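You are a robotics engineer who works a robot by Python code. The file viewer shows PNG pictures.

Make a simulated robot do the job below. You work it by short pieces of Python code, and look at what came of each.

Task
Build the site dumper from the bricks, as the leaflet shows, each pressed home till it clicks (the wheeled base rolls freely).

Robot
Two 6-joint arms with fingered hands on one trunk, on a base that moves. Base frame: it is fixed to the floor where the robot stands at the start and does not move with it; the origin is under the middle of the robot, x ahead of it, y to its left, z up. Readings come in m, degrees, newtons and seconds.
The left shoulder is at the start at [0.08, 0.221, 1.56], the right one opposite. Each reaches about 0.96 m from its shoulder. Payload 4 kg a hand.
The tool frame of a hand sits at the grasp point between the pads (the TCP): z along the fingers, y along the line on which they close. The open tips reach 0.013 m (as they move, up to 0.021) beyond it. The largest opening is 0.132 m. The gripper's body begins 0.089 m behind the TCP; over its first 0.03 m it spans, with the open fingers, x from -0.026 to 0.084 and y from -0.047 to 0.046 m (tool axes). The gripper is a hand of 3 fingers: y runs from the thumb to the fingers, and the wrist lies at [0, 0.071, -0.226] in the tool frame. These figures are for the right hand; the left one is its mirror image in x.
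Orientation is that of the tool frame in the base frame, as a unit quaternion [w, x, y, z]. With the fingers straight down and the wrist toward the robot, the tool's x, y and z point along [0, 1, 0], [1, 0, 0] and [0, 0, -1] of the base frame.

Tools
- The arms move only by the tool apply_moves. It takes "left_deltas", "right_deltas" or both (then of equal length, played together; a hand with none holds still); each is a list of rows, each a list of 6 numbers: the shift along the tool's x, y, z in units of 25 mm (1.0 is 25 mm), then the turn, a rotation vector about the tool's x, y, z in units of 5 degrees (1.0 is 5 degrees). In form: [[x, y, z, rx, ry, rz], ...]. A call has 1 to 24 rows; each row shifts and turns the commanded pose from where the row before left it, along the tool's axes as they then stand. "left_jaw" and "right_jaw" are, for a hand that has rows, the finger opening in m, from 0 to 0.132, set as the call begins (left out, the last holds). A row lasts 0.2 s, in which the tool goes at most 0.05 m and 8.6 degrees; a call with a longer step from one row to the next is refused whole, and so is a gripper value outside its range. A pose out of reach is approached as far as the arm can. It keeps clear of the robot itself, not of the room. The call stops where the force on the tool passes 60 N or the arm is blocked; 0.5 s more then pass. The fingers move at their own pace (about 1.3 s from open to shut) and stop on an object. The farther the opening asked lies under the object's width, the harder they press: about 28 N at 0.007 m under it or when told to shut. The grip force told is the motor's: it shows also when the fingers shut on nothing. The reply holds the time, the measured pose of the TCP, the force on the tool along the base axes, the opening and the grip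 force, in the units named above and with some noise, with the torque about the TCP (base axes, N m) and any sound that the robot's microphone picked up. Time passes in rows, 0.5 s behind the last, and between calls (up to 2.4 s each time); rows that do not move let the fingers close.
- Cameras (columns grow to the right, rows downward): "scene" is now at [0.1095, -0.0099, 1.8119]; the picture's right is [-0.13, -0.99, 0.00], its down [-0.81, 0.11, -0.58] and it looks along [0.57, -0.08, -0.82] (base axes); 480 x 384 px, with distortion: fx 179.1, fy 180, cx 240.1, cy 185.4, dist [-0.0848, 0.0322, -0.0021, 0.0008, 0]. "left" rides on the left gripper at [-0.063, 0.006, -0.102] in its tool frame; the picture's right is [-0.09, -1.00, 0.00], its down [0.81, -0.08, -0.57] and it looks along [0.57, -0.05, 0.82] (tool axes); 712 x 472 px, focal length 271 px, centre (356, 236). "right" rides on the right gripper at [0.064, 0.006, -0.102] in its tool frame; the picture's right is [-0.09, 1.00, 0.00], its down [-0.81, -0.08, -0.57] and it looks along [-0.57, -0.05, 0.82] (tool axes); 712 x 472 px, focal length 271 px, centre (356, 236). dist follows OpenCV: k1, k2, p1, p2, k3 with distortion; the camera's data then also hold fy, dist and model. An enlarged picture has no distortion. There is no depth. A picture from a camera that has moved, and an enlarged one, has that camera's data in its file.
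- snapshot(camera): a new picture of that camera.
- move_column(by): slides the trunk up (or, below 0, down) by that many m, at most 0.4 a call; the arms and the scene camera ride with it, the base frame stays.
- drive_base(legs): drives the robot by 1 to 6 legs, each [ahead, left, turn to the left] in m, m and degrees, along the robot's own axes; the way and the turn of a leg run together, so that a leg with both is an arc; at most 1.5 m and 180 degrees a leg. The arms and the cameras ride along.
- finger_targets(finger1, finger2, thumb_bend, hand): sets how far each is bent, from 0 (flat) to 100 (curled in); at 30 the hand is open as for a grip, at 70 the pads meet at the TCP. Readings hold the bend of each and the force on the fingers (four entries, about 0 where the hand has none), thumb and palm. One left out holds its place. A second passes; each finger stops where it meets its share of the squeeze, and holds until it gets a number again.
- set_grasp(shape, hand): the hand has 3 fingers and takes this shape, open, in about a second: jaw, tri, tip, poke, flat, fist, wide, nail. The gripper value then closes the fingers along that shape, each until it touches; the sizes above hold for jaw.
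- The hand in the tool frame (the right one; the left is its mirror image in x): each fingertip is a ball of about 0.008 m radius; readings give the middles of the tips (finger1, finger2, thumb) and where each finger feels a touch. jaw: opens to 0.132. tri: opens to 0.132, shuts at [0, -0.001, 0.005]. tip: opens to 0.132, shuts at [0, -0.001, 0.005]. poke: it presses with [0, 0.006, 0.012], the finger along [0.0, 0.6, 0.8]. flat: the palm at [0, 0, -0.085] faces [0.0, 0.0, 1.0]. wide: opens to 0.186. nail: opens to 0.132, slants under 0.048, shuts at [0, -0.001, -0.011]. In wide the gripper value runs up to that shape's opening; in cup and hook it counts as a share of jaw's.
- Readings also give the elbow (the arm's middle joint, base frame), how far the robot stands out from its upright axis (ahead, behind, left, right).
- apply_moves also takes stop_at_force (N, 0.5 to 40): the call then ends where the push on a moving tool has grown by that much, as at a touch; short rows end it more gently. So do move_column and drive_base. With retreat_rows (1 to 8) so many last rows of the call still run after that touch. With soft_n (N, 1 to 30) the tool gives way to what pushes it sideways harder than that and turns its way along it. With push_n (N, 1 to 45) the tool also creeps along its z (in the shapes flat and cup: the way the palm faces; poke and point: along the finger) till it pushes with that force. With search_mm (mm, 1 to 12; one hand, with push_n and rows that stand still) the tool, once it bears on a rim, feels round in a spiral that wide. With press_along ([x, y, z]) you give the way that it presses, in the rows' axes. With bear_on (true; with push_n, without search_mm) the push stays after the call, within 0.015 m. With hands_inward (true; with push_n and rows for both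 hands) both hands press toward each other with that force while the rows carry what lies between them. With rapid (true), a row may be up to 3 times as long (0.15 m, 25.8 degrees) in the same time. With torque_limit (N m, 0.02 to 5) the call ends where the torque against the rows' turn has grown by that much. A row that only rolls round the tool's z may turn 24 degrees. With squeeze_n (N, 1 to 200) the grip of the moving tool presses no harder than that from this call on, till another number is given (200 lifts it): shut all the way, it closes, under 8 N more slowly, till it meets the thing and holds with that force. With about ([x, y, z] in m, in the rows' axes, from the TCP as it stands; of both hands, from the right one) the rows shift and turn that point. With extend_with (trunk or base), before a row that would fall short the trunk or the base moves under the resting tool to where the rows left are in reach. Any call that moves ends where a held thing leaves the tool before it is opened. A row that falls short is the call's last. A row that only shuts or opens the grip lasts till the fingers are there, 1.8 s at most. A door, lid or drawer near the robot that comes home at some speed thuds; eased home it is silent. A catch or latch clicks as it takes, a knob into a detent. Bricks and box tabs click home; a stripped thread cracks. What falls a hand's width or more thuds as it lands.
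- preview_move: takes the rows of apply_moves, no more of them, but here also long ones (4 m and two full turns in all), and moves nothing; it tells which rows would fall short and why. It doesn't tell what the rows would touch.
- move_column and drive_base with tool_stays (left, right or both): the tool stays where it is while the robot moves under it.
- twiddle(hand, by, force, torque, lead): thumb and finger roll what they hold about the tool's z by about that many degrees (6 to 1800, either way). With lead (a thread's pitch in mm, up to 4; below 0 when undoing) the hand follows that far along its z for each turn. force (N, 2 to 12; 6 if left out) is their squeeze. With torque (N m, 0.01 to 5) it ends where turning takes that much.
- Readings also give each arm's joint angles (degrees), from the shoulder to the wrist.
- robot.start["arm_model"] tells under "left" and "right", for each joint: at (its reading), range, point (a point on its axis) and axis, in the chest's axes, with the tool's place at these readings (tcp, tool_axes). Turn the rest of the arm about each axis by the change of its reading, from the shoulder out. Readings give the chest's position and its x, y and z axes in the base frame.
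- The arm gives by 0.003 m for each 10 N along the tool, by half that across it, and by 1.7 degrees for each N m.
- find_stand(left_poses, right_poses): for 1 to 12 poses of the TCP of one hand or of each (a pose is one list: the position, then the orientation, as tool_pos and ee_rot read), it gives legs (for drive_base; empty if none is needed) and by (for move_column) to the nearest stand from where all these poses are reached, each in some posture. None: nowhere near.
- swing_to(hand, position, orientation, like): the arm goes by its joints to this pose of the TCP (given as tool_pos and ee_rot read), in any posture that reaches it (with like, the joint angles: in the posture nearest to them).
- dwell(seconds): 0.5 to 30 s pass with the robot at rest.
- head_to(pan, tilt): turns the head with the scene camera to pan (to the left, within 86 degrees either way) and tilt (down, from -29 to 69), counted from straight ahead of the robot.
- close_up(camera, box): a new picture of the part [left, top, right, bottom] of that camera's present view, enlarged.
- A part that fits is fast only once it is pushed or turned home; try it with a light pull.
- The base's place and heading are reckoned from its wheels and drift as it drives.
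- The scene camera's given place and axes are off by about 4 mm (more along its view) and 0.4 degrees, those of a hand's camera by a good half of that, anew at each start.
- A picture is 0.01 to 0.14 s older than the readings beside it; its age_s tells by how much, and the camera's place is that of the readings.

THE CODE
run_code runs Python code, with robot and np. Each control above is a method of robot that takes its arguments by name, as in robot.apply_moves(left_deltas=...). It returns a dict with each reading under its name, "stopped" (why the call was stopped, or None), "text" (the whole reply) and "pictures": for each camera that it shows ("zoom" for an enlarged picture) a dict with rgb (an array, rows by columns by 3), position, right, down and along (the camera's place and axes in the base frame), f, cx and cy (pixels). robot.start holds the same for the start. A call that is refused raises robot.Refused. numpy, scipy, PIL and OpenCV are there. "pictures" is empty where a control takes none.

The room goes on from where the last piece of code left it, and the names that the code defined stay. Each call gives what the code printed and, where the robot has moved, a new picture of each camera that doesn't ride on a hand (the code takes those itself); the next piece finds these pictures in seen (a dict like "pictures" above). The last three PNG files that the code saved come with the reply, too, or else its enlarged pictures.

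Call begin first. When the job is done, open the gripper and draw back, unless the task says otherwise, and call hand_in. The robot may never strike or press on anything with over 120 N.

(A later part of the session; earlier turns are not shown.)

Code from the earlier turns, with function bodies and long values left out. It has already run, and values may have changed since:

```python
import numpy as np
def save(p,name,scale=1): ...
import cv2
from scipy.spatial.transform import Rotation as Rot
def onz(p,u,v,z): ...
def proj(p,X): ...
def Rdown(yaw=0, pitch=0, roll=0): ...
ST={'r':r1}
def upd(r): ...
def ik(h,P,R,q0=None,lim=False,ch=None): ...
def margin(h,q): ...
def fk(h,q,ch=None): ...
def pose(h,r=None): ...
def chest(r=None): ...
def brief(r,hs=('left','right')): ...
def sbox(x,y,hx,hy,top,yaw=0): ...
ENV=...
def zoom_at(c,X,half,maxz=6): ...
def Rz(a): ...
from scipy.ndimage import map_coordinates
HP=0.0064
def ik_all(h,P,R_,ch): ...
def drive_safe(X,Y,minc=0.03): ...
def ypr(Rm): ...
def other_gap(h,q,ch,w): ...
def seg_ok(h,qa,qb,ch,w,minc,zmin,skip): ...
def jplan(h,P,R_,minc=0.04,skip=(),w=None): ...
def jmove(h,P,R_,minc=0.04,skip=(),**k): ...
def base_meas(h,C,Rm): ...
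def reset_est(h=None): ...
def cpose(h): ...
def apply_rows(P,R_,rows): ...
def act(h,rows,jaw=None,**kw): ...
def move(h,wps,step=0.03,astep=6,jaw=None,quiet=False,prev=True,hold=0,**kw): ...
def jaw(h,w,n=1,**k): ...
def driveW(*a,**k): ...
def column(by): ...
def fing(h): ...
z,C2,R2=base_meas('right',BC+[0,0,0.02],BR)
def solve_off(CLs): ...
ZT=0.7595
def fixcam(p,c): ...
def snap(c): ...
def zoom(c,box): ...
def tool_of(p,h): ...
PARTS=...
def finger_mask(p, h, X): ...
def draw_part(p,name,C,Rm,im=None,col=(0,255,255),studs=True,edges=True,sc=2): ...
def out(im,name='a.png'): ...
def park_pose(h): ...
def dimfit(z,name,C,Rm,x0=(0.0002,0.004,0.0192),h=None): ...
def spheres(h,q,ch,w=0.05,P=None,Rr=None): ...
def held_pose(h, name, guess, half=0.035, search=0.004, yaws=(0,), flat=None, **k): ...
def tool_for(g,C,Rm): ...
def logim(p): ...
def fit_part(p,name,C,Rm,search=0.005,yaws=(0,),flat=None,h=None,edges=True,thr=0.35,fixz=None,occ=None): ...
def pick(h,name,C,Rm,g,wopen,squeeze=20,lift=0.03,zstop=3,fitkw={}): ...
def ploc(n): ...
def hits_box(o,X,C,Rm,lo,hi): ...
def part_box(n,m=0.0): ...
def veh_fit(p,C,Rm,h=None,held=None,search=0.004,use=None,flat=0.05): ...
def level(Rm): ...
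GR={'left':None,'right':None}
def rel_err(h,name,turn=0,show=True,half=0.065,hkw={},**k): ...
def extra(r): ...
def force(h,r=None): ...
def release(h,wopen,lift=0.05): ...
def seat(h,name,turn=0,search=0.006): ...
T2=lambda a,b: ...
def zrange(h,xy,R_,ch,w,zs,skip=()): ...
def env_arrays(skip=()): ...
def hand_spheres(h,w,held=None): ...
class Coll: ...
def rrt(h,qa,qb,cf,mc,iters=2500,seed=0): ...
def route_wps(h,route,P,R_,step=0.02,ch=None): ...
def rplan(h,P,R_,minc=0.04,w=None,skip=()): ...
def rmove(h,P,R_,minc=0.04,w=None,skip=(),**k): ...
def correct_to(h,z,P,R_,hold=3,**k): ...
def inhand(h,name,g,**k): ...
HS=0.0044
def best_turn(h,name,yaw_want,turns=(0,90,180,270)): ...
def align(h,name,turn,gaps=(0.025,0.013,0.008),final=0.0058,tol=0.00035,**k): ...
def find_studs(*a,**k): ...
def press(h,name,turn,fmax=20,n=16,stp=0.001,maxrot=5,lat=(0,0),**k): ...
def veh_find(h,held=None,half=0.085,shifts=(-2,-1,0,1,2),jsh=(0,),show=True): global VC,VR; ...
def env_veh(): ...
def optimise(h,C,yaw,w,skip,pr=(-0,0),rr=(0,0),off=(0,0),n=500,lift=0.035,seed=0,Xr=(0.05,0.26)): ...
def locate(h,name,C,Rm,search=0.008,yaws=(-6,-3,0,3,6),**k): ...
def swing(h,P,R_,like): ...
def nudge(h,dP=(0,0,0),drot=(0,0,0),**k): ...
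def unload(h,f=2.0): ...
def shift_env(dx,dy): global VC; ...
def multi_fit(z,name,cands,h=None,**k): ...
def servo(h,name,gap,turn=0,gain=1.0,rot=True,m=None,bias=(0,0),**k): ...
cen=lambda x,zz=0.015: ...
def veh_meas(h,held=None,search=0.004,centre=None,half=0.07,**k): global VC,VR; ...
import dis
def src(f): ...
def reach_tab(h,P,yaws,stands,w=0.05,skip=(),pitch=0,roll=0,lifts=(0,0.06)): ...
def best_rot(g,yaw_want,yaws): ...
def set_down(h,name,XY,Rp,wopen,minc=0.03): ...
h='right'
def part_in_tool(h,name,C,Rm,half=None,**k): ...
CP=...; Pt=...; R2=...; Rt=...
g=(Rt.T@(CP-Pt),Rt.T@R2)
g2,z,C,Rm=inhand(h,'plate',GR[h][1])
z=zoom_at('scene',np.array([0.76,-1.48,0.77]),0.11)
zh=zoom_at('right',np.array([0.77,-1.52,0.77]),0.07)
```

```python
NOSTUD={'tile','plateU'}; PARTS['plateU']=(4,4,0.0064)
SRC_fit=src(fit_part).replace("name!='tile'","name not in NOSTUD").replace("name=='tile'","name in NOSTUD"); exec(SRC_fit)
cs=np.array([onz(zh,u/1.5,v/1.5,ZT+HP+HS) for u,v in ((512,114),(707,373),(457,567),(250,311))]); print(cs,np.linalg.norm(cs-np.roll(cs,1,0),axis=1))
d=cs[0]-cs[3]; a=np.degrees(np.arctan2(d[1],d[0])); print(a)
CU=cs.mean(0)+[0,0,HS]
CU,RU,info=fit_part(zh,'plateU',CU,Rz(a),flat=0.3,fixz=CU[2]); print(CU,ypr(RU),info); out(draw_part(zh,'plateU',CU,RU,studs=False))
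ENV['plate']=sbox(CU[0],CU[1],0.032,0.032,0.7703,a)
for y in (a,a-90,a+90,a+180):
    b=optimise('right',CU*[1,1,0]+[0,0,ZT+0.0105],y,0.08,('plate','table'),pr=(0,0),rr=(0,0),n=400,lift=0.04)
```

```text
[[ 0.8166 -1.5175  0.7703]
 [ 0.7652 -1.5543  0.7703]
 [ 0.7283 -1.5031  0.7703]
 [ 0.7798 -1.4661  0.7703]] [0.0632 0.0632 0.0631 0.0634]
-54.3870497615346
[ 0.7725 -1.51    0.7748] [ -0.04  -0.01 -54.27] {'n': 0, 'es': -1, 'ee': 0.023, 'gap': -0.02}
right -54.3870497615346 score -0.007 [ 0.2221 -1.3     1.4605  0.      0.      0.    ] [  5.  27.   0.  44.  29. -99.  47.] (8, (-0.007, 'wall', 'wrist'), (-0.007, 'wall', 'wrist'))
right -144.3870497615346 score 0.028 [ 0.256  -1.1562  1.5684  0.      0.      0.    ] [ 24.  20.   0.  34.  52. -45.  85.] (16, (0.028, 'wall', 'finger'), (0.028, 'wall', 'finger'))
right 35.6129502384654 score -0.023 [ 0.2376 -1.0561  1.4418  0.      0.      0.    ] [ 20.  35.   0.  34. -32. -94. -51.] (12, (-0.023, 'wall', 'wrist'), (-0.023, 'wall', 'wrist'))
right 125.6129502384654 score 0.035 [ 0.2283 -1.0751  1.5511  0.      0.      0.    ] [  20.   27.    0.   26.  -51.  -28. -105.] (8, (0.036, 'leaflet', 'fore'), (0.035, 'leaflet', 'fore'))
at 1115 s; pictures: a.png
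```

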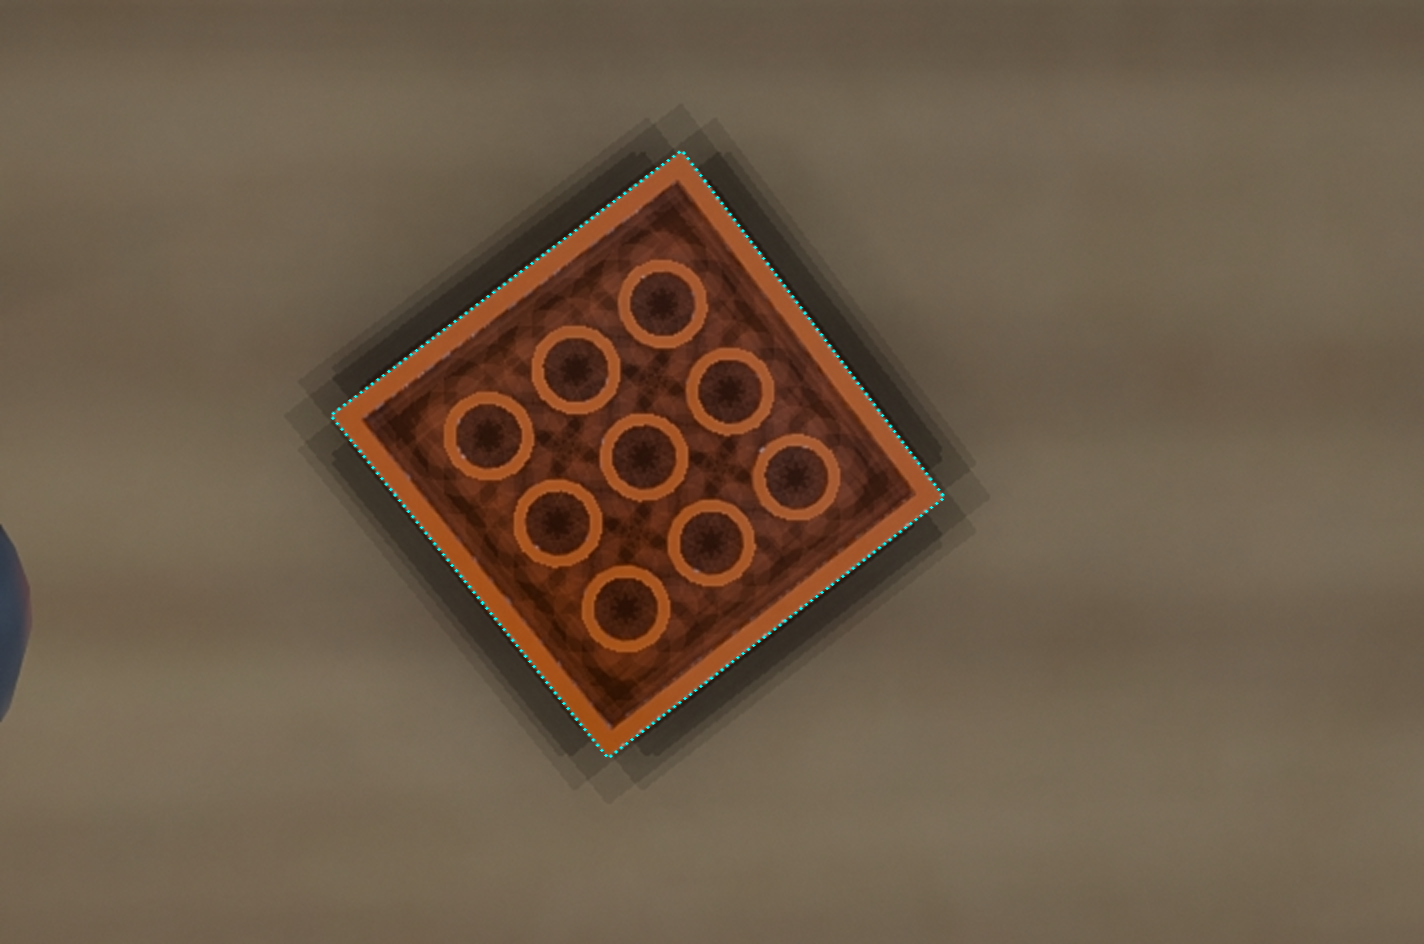

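```python
r=rmove(h,*park_pose(h),minc=0.03,stop_at_force=6)
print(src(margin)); print(robot.start['arm_model']['left'].keys() if isinstance(robot.start['arm_model']['left'],dict) else robot.start['arm_model']['left'])
c,Cc=chest()
def Rface(zdir,roll):
    z_=np.array(zdir,float); z_/=np.linalg.norm(z_); y0=np.array([0,0,1.])-z_*z_[2]; y0/=np.linalg.norm(y0); R0=np.c_[np.cross(y0,z_),y0,z_]
    return R0@Rz(roll)
for dx,dz in ((0.40,-0.55),(0.45,-0.45),(0.35,-0.6)):
    P=c+[dx,0,dz]
    for hh,zd in (('right',(0,1,0)),('left',(0,-1,0))):
        o=[]
        for roll in range(0,360,45):
            q=ik_all(hh,P,Rface(zd,roll),chest()); o.append('%d:%s'%(roll,'-' if q is None else 'm%d e%d'%(margin(hh,q),q[3])))
        print(dx,dz,hh,o)
```

```text
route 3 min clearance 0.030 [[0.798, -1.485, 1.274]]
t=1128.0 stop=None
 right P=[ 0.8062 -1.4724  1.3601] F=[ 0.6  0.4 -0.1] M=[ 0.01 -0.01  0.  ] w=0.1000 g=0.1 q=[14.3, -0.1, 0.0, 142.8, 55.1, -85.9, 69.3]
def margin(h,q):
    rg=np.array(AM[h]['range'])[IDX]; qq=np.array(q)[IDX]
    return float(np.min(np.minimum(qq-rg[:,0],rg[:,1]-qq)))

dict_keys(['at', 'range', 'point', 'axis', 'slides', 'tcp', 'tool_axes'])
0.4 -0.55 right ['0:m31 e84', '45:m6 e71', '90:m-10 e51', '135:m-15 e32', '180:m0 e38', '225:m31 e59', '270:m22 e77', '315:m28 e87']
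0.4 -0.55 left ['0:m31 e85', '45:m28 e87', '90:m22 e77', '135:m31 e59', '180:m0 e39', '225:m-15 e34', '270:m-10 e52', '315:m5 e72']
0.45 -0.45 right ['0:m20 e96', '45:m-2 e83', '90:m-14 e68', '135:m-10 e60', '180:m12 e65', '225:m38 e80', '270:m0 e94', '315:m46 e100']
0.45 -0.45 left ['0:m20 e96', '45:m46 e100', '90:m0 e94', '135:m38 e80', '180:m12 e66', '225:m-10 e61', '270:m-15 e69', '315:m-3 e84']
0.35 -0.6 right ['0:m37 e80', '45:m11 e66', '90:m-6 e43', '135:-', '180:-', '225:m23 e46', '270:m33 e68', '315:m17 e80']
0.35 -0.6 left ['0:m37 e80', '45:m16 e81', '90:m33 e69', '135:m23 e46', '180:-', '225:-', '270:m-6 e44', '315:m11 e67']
at 1128 s; pictures: scene
```

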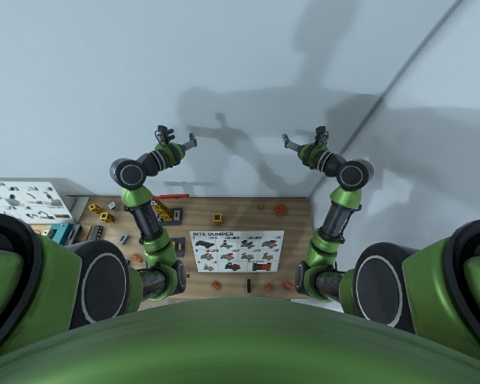

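```python
P=c+[0.40,0,-0.56]
Rr_=Rface((0,1,0),0); Rl_=Rface((0,-1,0),90)
def rows_between(P0,R0,P1,R1):
    return list(R0.T@(P1-P0)/0.025)+list(np.degrees(Rot.from_matrix(R0.T@R1).as_rotvec())/5)
def joint_rows(hh,qa,qb,n):
    rows=[]; P0,R0=cpose(hh)
    for t in np.linspace(0,1,n+1)[1:]:
        P1,R1=fk(hh,qa+(qb-qa)*t); rows.append(rows_between(P0,R0,P1,R1)); P0,R0=P1,R1
    return rows,P0,R0
RR={}
for hh,Rx,s in (('right',Rr_,-1),('left',Rl_,1)):
    qa,e=ik(hh,*cpose(hh)); qb=ik_all(hh,P+[0,s*0.06,0],Rx,chest()); print(qb.round())
    rows,P0,R0=joint_rows(hh,qa,qb,10)
    for dd in (0.04,0.03,0.02,0.01,0.005,0.0):
        P1=P+[0,s*dd,0]; rows.append(rows_between(P0,R0,P1,Rx)); P0,R0=P1,Rx
    RR[hh]=[[float(x) for x in r_] for r_ in rows]
print(robot.preview_move(left_deltas=RR['left'],right_deltas=RR['right'])['text'])
```

```text
[  11.   -5.    0.   82.   49.  -90. -107.]
[ 15. -10.   0.  74. 102. -67. 152.]
every row is in reach
left fingertips at the last pose, as now bent (base frame): [[1.364, -0.347, 0.993], [1.364, -0.346, 1.017], [1.407, -0.293, 1.005]]
right fingertips at the last pose, as now bent (base frame): [[1.37, -0.322, 1.063], [1.385, -0.304, 1.062], [1.378, -0.313, 0.946]]
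at 1128 s; pictures: scene
```

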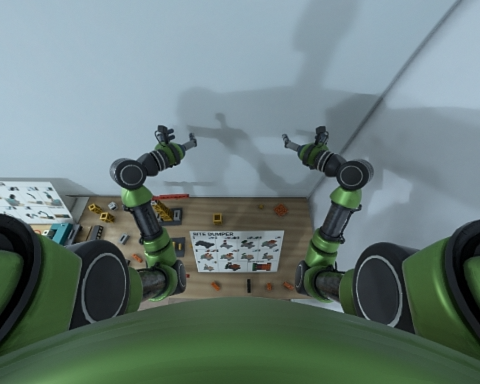

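```python
drive_safe(0.228,-1.085); column(1.548-chest()[0][2])
z=zoom_at('scene',np.array([0.76,-1.46,0.77]),0.13); save(z,'z.png',1.5)
print(proj(z,np.array([ENV['cone'][0]+[0,0,0.01],CU-[0,0,HS]]))*1.5)
Rg=Rdown(125.7); cf=Coll('right',0.085,('plate','table'))
for dz in (0.08,0.04,0.0):
    q=ik_all('right',CU*[1,1,0]+[0,0,ZT+0.0155+dz],Rg,chest()); print(q.round(0),margin('right',q),cf(q,True))
```

```text
base [0.97, -0.526, 49.3] un [1.079  0.2283] None
baseW [ 0.2281 -1.0796 -0.3   ]
chest [ 0.2318 -1.0836  1.5509] None
[[269.0326 239.9343]
 [404.4796 268.6598]]
[  19.   14.    0.   63.  -31.  -47. -129.] 42.51586065786486 (0.042, 'wall', 'finger', 0.292, 0.282)
[  19.   17.    0.   50.  -36.  -39. -122.] 48.31805031572546 (0.033, 'leaflet', 'fore', 0.292, 0.282)
[  19.   25.    0.   30.  -48.  -30. -107.] 28.461602204176863 (0.031, 'leaflet', 'fore', 0.292, 0.282)
at 1132 s; pictures: scene, z.png
```

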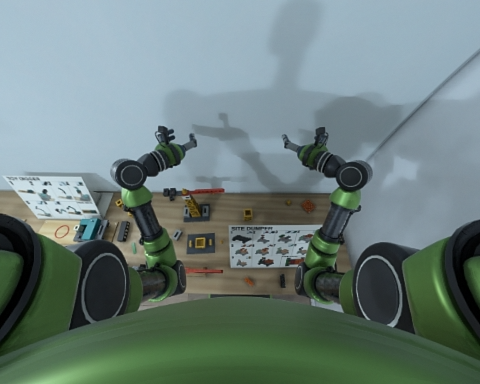

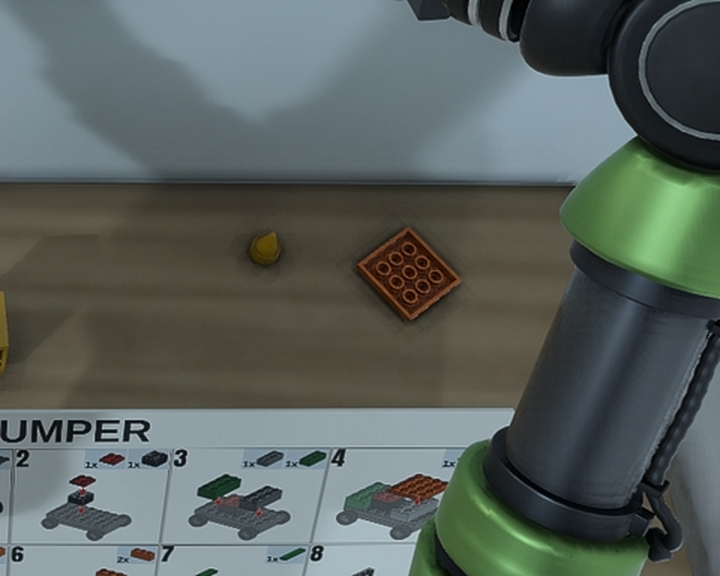

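```python
Ph=CU*[1,1,0]+[-0.002,-0.002,ZT+0.0155+0.05]
r=rmove(h,Ph,Rg,minc=0.03,jaw=0.082,stop_at_force=5,hold=3)
z=zoom_at(h,CU,0.055); C2,R2,info=fit_part(z,'plateU',CU+[-0.002,-0.002,0],level(RU),flat=0.3,h=h); print(C2,ypr(R2),info); out(draw_part(z,'plateU',C2,R2,studs=False)); fing(h)
```

```text
route 5 min clearance 0.030 [[0.78, -1.328, 1.138], [0.778, -1.382, 0.971], [0.676, -1.395, 0.84]]
Traceback (most recent call last):
  File "code146", line 2, in <module>
    r=rmove(h,Ph,Rg,minc=0.03,jaw=0.082,stop_at_force=5,hold=3)
  File "code69", line 88, in rmove
    return move(h,rplan(h,P,R_,minc,w,skip),**k)
  File "code41", line 23, in move
    rows=path_rows(h,wps,step,astep,start=cpose(h))+[[0]*6]*hold
         ~~~~~~~~~^^^^^^^^^^^^^^^^^^^^^^^^^^^^^^^^^
  File "code8", line 5, in path_rows
    P1=np.array(P1,float); rows+=rows_between(P0,R0,P1,R1,step=step,astep=astep); P0,R0=P1,R1
                                 ~~~~~~~~~~~~^^^^^^^^^^^^^^^^^^^^^^^^^^^^^^^^^^^
TypeError: rows_between() got an unexpected keyword argument 'step'
at 1132 s; pictures: none, as the robot has not moved
```

```python
import linecache,re
one_row=rows_between
def find_defs(name):
    o=[]
    for i in range(0,400):
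        L=linecache.getlines('code%d'%i)
        for k,l in enumerate(L):
            if l.startswith('def %s('%name):
                e=k+1
                while e<len(L) and (L[e].startswith(' ') or not L[e].strip()): e+=1
                o.append((i,''.join(L[k:e])))
    return o
for n in ('rows_between','joint_rows','set_down','best_rot','reach_tab','part_in_tool'):
    d=find_defs(n); print(n,[a[0] for a in d])
for a in find_defs('rows_between'): print(a[0],a[1])
```

```text
rows_between [6, 144]
joint_rows [144]
set_down [129]
best_rot [129]
reach_tab [127]
part_in_tool [135]
6 def rows_between(P0,R0,P1,R1,n=None,step=0.03,astep=6):
    rv=Rot.from_matrix(R0.T@R1).as_rotvec()
    if n is None: n=max(1,int(np.ceil(np.linalg.norm(P1-P0)/step)),int(np.ceil(np.degrees(np.linalg.norm(rv))/astep)))
    rows=[];Rc=R0
    for i in range(n):
        rows.append([float(x) for x in np.r_[Rc.T@((P1-P0)/n)/0.025,np.degrees(rv/n)/5]])
        Rc=Rc@Rot.from_rotvec(rv/n).as_matrix()
    return rows

144 def rows_between(P0,R0,P1,R1):
    return list(R0.T@(P1-P0)/0.025)+list(np.degrees(Rot.from_matrix(R0.T@R1).as_rotvec())/5)
at 1132 s; pictures: none, as the robot has not moved
```

```python
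exec(find_defs('rows_between')[0][1])
import types,builtins
def gl(code):
    s_=set(i.argval for i in dis.get_instructions(code) if i.opname=='LOAD_GLOBAL')
    for k in code.co_consts:
        if isinstance(k,types.CodeType): s_|=gl(k)
    return s_
used=set()
for n_,f_ in list(globals().items()):
    if isinstance(f_,types.FunctionType) and f_.__code__.co_filename.startswith('code'): used|=gl(f_.__code__)
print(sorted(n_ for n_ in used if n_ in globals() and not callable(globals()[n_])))
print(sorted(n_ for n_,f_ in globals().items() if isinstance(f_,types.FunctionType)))
```

```text
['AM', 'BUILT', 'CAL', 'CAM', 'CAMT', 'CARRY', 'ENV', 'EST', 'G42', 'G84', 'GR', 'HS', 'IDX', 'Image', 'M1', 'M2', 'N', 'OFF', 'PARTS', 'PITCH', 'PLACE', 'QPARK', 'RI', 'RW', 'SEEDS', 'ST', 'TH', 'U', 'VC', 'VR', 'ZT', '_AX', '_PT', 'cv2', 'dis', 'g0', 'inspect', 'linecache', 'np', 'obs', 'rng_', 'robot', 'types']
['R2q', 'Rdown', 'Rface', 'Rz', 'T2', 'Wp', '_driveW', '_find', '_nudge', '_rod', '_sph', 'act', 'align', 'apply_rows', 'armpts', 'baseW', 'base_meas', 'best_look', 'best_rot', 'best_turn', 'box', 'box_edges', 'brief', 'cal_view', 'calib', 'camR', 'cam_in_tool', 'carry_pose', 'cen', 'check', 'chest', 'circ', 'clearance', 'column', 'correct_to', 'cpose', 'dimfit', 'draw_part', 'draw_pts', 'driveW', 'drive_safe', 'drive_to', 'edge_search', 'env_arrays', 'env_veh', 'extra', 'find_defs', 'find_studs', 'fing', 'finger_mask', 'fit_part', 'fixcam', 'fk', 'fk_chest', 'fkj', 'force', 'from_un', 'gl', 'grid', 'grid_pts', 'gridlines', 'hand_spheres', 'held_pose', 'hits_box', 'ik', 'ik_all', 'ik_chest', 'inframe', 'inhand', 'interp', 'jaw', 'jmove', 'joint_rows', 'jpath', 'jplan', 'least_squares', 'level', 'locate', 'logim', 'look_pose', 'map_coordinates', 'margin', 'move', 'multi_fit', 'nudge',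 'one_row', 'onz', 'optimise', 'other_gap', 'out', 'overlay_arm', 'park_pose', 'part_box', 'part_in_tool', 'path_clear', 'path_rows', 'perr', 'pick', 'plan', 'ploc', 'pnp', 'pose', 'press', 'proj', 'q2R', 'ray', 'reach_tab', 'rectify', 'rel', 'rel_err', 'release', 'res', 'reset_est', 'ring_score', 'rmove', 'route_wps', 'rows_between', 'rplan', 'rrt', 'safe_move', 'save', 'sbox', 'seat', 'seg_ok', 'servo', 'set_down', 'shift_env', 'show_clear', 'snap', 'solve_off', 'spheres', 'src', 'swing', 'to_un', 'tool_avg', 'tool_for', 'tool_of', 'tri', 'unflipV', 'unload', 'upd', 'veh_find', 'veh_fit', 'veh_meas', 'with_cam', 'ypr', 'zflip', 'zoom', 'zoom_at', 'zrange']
at 1132 s; pictures: none, as the robot has not moved
```

```python
h='right'
r=rmove(h,Ph,Rg,minc=0.03,jaw=0.082,stop_at_force=5,hold=3)
z=zoom_at(h,CU,0.055); C2,R2,info=fit_part(z,'plateU',CU+[-0.002,-0.002,0],level(RU),flat=0.3,h=h); print(C2,ypr(R2),info); out(draw_part(z,'plateU',C2,R2,studs=False)); fing(h)
```

```text
route 5 min clearance 0.030 [[0.78, -1.328, 1.138], [0.778, -1.382, 0.971], [0.676, -1.395, 0.84]]
t=1166.1 stop=None
 right P=[ 0.7705 -1.5113  0.8242] F=[-0.8 -0.1 -0.3] M=[-0.   -0.01  0.01] w=0.0819 g=0.0 q=[19.5, 15.1, 0.0, 56.2, -33.3, -41.6, -125.9]
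[ 0.7704 -1.5111  0.7735] [  1.64  -0.42 -54.44] {'n': 0, 'es': -1, 'ee': 0.041, 'gap': -0.0}
   tips [[0.0117, 0.0493, 0.0051], [-0.0123, 0.0485, 0.0044], [-0.0001, -0.0498, 0.0044]] ff [0.0, 0.0, 0.0, 0.1, 0.1, 0.0] {}
at 1166 s; pictures: scene, a.png
```

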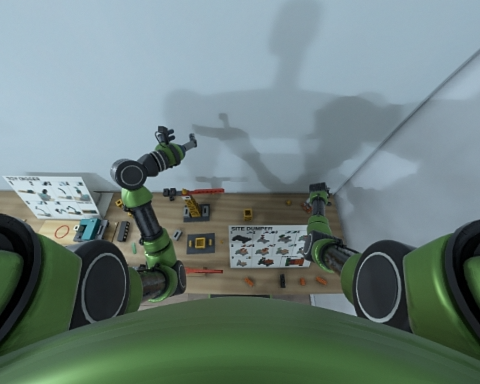

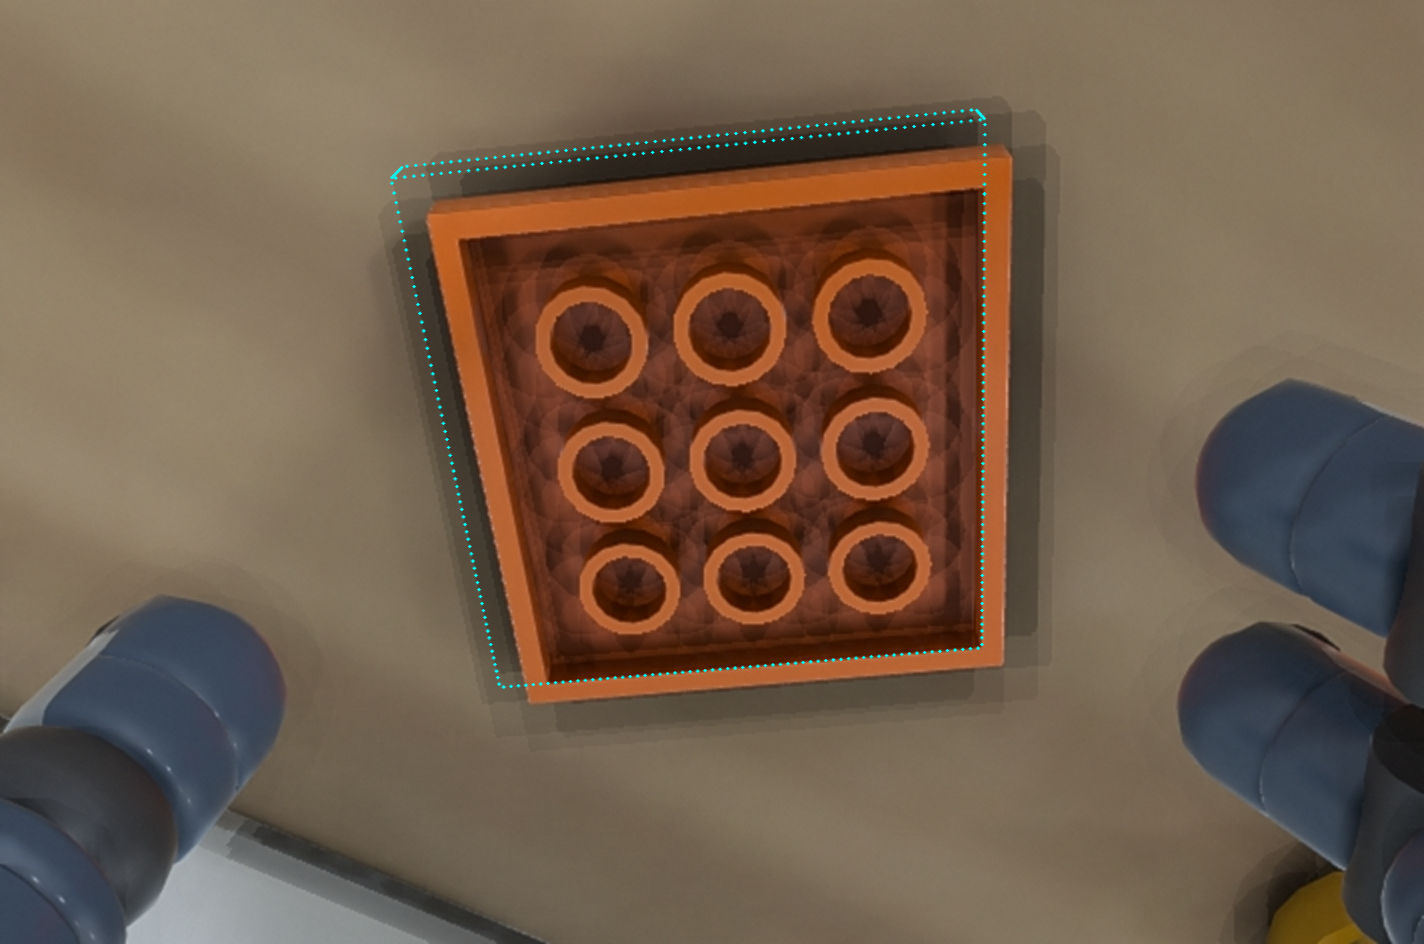

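```python
from scipy.optimize import minimize
def fit_U(p,C,Rm,search=0.007,flat=False):
    im=p['rgb'][...,0].astype(float); th=np.linspace(0,2*np.pi,28,endpoint=False)
    cen_=np.array([[x,y,-HS] for x in (-.016,0,.016) for y in (-.016,0,.016)])
    ring=lambda r_: (cen_[:,None]+np.c_[np.cos(th),np.sin(th),0*th][None]*r_).reshape(-1,3)
    Xs=[ring(r_) for r_ in (0.0057,0.0043,0.0072)]; W_=(1,-0.5,-0.5)
    kk=p['f']/((C-p['position'])@p['along'])/1000
    def sc(x,img):
        Rn=Rot.from_rotvec(np.radians(x[3:6])).as_matrix()@Rm; Cn=C+x[:3]/1000; s_=0
        for X,w_ in zip(Xs,W_):
            uv=proj(p,X@Rn.T+Cn); s_+=w_*map_coordinates(img,[uv[:,1],uv[:,0]],order=1,mode='nearest').mean()
        return -s_
    b1=cv2.GaussianBlur(im,(0,0),0.5*kk); b2=cv2.GaussianBlur(im,(0,0),0.35*kk); gr=np.arange(-search*1000,search*1000+.1,1.0)
    x=min((np.r_[Rm[:,0]*i+Rm[:,1]*j,0,0,0] for i in gr for j in gr),key=lambda x:sc(x,b1))
    for img in (b1,b2): x=minimize(lambda x:sc(x,img)+(flat*0.5*(x[3]**2+x[4]**2)),x,method='BFGS',options=dict(eps=0.02)).x
    return C+x[:3]/1000,Rot.from_rotvec(np.radians(x[3:6])).as_matrix()@Rm,round(-sc(x,b2),1)
C2,R2,s_=fit_U(z,CU,level(RU),flat=True); print(C2,ypr(R2),s_)
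C2,R2,info=fit_part(z,'plateU',C2,R2,flat=0.3,h=h); print(C2,ypr(R2),info); out(draw_part(z,'plateU',C2,R2,studs=False))
```

```text
[ 0.772  -1.5063  0.7725] [  0.1   -0.1  -54.27] 80.6
[ 0.772  -1.5063  0.773 ] [ -0.22  -0.17 -54.26] {'n': 0, 'es': -1, 'ee': 0.034, 'gap': -0.0}
at 1166 s; pictures: a.png
```

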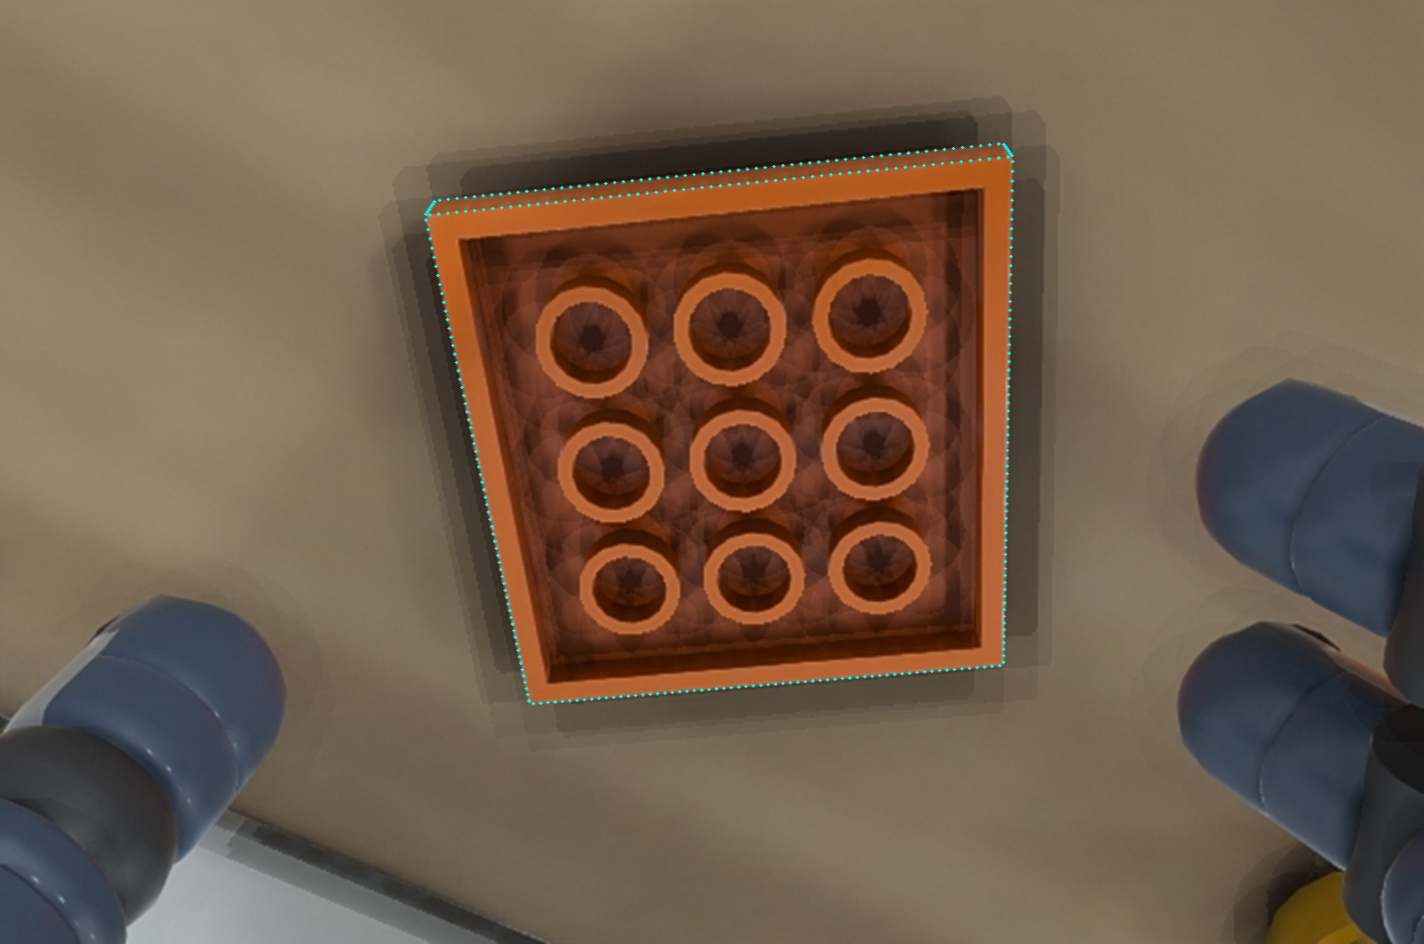

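```python
def U_in_tool(h,C,Rm,flat=False,search=0.004,show=False):
    z=zoom_at(h,C,0.05); C2,R2,s_=fit_U(z,C,Rm,search,flat); C2,R2,info=fit_part(z,'plateU',C2,R2,flat=0.3 if flat else None,h=h); Pt,Rt=tool_of(z,h)
    print('in tool',(Rt.T@(C2-Pt)*1000).round(2),'world',C2,ypr(R2),s_,info['ee'])
    if show: out(draw_part(z,'plateU',C2,R2,studs=False))
    return C2,R2,z,(Rt.T@(C2-Pt),Rt.T@R2)
CU,RU=C2,level(R2)
gU=(np.array([0,-0.0005,0.0003]),Rdown(ypr(RU)[2]+180).T@RU); Pg,Rg=tool_for(gU,CU,RU)
move(h,[(Pg+[0,0,0.02],Rg)],step=0.01,hold=3,stop_at_force=4,quiet=True,jaw=0.076)
CU,R2,z,g2=U_in_tool(h,CU,RU,True); RU=level(R2); Pg,Rg=tool_for(gU,CU,RU)
r=correct_to(h,z,Pg+[0,0,0.005],Rg,step=0.004,stop_at_force=3)
CU,R2,z,g2=U_in_tool(h,CU,RU,True)
for i in range(10):
    r=nudge(h,(0,0,-0.001),hold=2); F=force(h); print(i,F.round(1))
    if F[2]>2.5: break
fing(h); CU,R2,z,g2=U_in_tool(h,CU,RU,True,show=True)
```

```text
in tool [ 1.65 -1.79 18.55] world [ 0.7727 -1.507   0.7737] [ -0.05  -0.15 -54.25] 84.8 0.03
in tool [-0.91 -0.68  4.99] world [ 0.7722 -1.5077  0.7744] [  0.03  -0.1  -54.24] 85.1 0.034
0 [-0.2 -0.4  0.4]
1 [ 0.5  0.7 -0.2]
2 [ 0.2  1.1 -0.8]
3 [0.5 0.3 0. ]
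4 [-0.2 -1.3 -0.4]
5 [0.7 0.7 1. ]
6 [-0.7 -0.4  3.6]
   tips [[0.0123, 0.0461, 0.0053], [-0.0127, 0.0462, 0.0052], [-0.0006, -0.0471, 0.0039]] ff [2.0, 2.2, 0.0, 0.0, 0.1, 0.0] {'right_touch': [[0.0114, 0.0484, 0.0141], [-0.0109, 0.0475, 0.0131], None]}
in tool [-0.6   0.05 -0.79] world [ 0.7727 -1.5074  0.7735] [  0.02  -0.14 -54.31] 82.2 0.037
at 1175 s; pictures: scene, a.png
```

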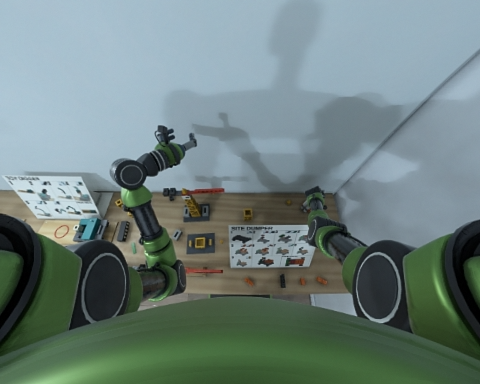

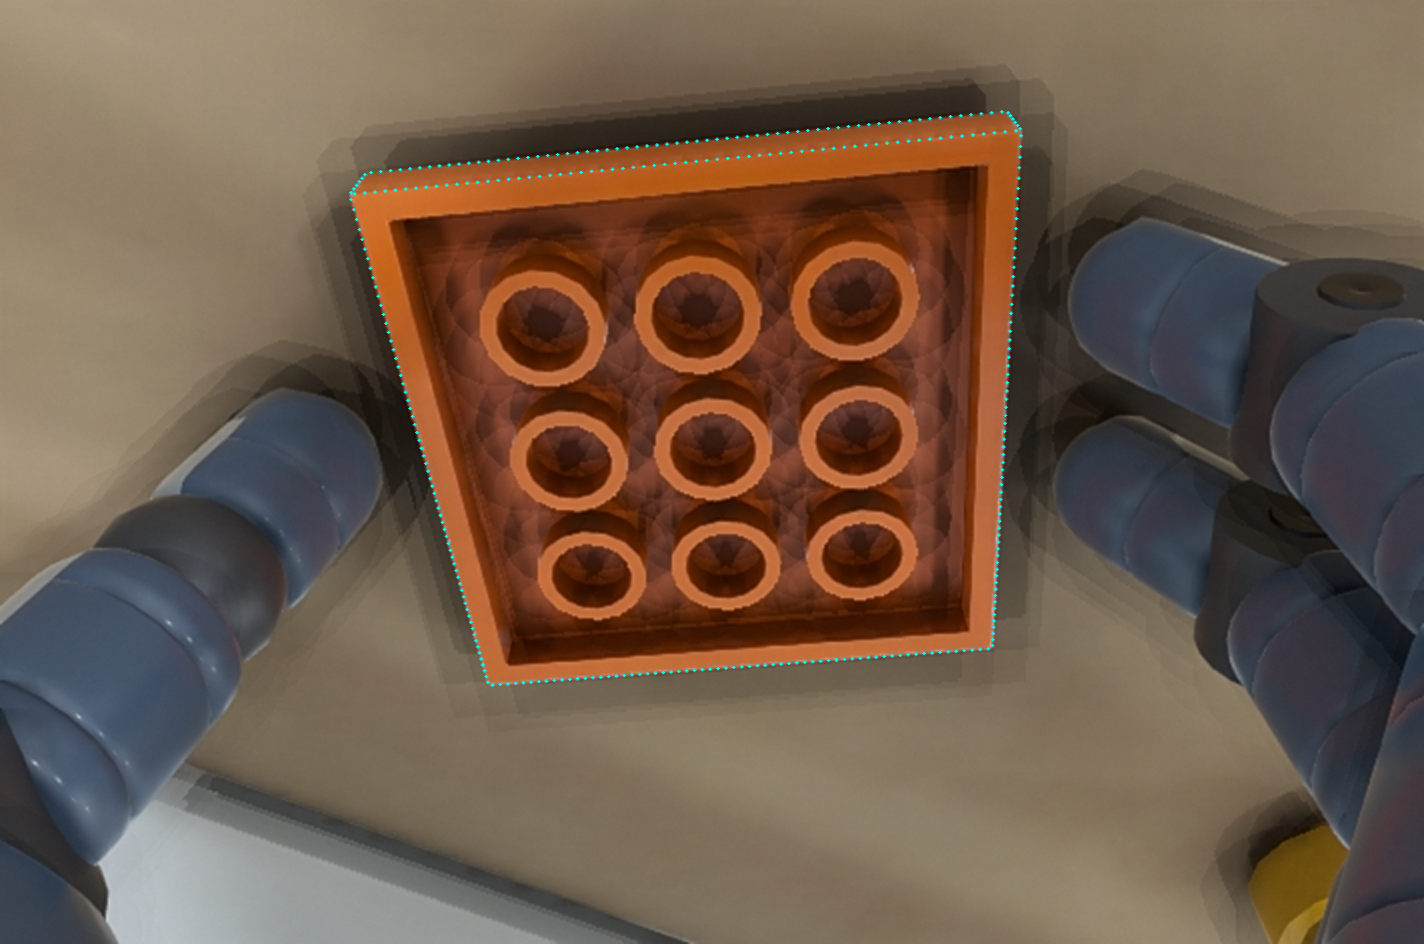

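```python
P,R_=pose(h)
nudge(h,(0,0,-0.0004),R_@np.array([-1.0,0,0]),hold=2); print(force(h).round(1)); fing(h)
r=jaw(h,0.0,n=4,squeeze_n=15); brief(r,(h,)); fing(h)
CU,R2,z,g2=U_in_tool(h,CU,RU)
for i in range(3):
    r=nudge(h,(0,0,0.002),hold=2); print(force(h).round(1),r['right_grip_width'],r['right_grasp_force']); fing(h)
    P,R_=pose(h); CU,R2,z,g2=U_in_tool(h,P+R_@g2[0],R_@g2[1],show=i==2)
```

```text
[-0.8  0.2  2.9]
   tips [[0.0123, 0.0461, 0.0053], [-0.0127, 0.0462, 0.0052], [-0.0006, -0.0471, 0.0039]] ff [0.0, 0.0, 0.0, 0.0, 3.1, 0.1] {'right_touch': [None, None, [-0.0005, -0.0516, 0.0143]]}
t=1177.1 stop=None
 right P=[ 0.7718 -1.509   0.7745] F=[-0.1 -0.6  2.2] M=[-0.1  -0.07 -0.01] w=0.0580 g=14.9 q=[19.3, 23.0, 0.0, 34.4, -44.3, -31.2, -112.0]
   tips [[0.0112, 0.0353, 0.0042], [-0.0121, 0.0365, 0.0048], [-0.0008, -0.039, 0.0024]] ff [7.1, 7.0, 0.0, 0.0, 16.2, 0.0] {'right_touch': [[0.012, 0.0297, 0.0043], [-0.0125, 0.0301, 0.0046], [-0.0002, -0.0352, 0.0043]]}
in tool [-0.33 -1.1  -0.91] world [ 0.773  -1.5087  0.7744] [  0.18  -0.47 -53.92] 81.9 0.031
[0.  0.1 0.3] 0.0579 15.1
   tips [[0.0112, 0.0353, 0.0042], [-0.0121, 0.0365, 0.0048], [-0.0001, -0.0388, 0.0038]] ff [7.4, 7.5, 0.1, 0.0, 15.0, 0.0] {'right_touch': [[0.0121, 0.0313, 0.005], [-0.0122, 0.0305, 0.0049], [0.0001, -0.034, 0.0044]]}
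in tool [-0.32 -0.87 -0.88] world [ 0.7719 -1.5088  0.7761] [  0.09  -0.29 -53.99] 86.5 0.031
[ 0.1 -0.4  0.3] 0.0579 14.6
   tips [[0.0112, 0.0353, 0.0042], [-0.0121, 0.0365, 0.0048], [-0.0001, -0.0388, 0.0038]] ff [7.4, 7.5, 0.0, 0.1, 14.9, 0.1] {'right_touch': [[0.0121, 0.0313, 0.0052], [-0.0117, 0.031, 0.0051], [0.0002, -0.0327, 0.004]]}
in tool [-0.32 -0.86 -0.87] world [ 0.7711 -1.5087  0.7767] [  0.12  -0.28 -53.94] 85.5 0.033
[ 0.7 -0.4  0. ] 0.0579 15.0
   tips [[0.0112, 0.0353, 0.0042], [-0.0121, 0.0365, 0.0048], [-0.0001, -0.0388, 0.0038]] ff [7.6, 7.5, 0.0, 0.0, 15.1, 0.0] {'right_touch': [[0.0114, 0.0309, 0.0051], [-0.0117, 0.031, 0.0052], [-0.0005, -0.0334, 0.0043]]}
in tool [-0.32 -0.88 -0.88] world [ 0.773  -1.5073  0.7789] [  0.12  -0.3  -54.07] 84.4 0.03
at 1180 s; pictures: scene, a.png
```

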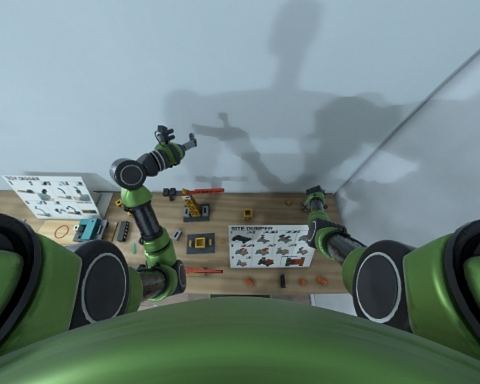

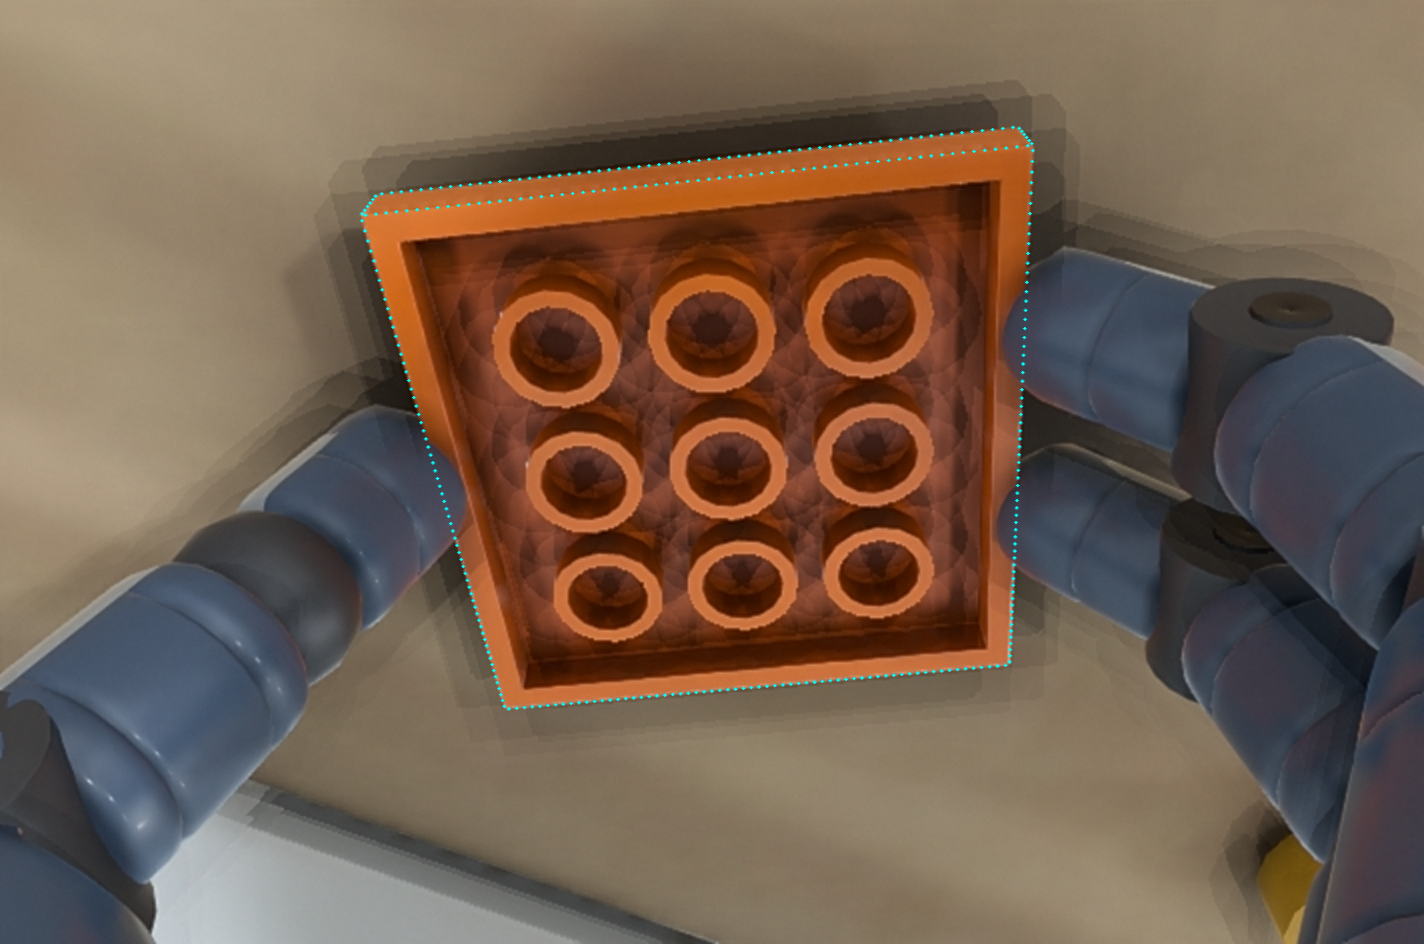

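```python
GR[h]=('plateU',g2); ENV.pop('plate')
def U_held(h,show=False):
    P,R_=pose(h); g=GR[h][1]; C,R2,z,g2=U_in_tool(h,P+R_@g[0],R_@g[1],search=0.003,show=show)
    print('   rot change',np.degrees(Rot.from_matrix(g2[1]@g[1].T).as_rotvec()).round(2),ST['r'][h+'_grip_width'],ST['r'][h+'_grasp_force']); GR[h]=('plateU',g2); return C,R2
nudge(h,(0,0,0.012),step=0.006)
P,R_=cpose(h)
for k in range(3):
    r=move(h,[(P+[-0.025,0,0.02],Rz(8)@R_),(P,R_),(P+[-0.025,-0.02,0.02],Rz(-8)@R_),(P,R_)],step=0.03,quiet=True,hold=2)
    U_held(h); fing(h)
```

```text
in tool [-0.33 -0.87 -0.82] world [ 0.7705 -1.5046  0.7908] [ -0.05   0.13 -54.11] 84.0 0.029
   rot change [-0.    0.01  0.03] 0.0579 14.9
   tips [[0.0112, 0.0353, 0.0042], [-0.0121, 0.0365, 0.0048], [-0.0001, -0.0388, 0.0038]] ff [7.5, 7.4, 0.1, 0.1, 15.0, 0.0] {'right_touch': [[0.0106, 0.0311, 0.005], [-0.012, 0.0304, 0.0051], [0.0003, -0.0328, 0.0043]]}
in tool [-0.33 -0.88 -0.76] world [ 0.7729 -1.5091  0.7935] [  0.38  -0.03 -54.09] 80.9 0.032
   rot change [-0.02  0.01  0.01] 0.0579 15.1
   tips [[0.0112, 0.0353, 0.0042], [-0.0121, 0.0365, 0.0048], [-0.0001, -0.0388, 0.0038]] ff [7.6, 7.5, 0.0, 0.0, 14.9, 0.1] {'right_touch': [[0.0113, 0.0308, 0.0051], [-0.0116, 0.0309, 0.0048], [0.0002, -0.0332, 0.0038]]}
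in tool [-0.35 -0.88 -0.73] world [ 0.7719 -1.5068  0.7917] [  0.03  -0.02 -53.95] 77.9 0.026
   rot change [0.01 0.02 0.01] 0.0579 15.2
   tips [[0.0112, 0.0353, 0.0042], [-0.0121, 0.0365, 0.0048], [-0.0001, -0.0388, 0.0038]] ff [7.5, 7.4, 0.0, 0.0, 14.9, 0.0] {'right_touch': [[0.0122, 0.031, 0.0053], [-0.0114, 0.03, 0.0047], [-0.0003, -0.033, 0.004]]}
at 1188 s; pictures: scene, 1437_zoom.png, 1441_zoom.png, 1445_zoom.png
```

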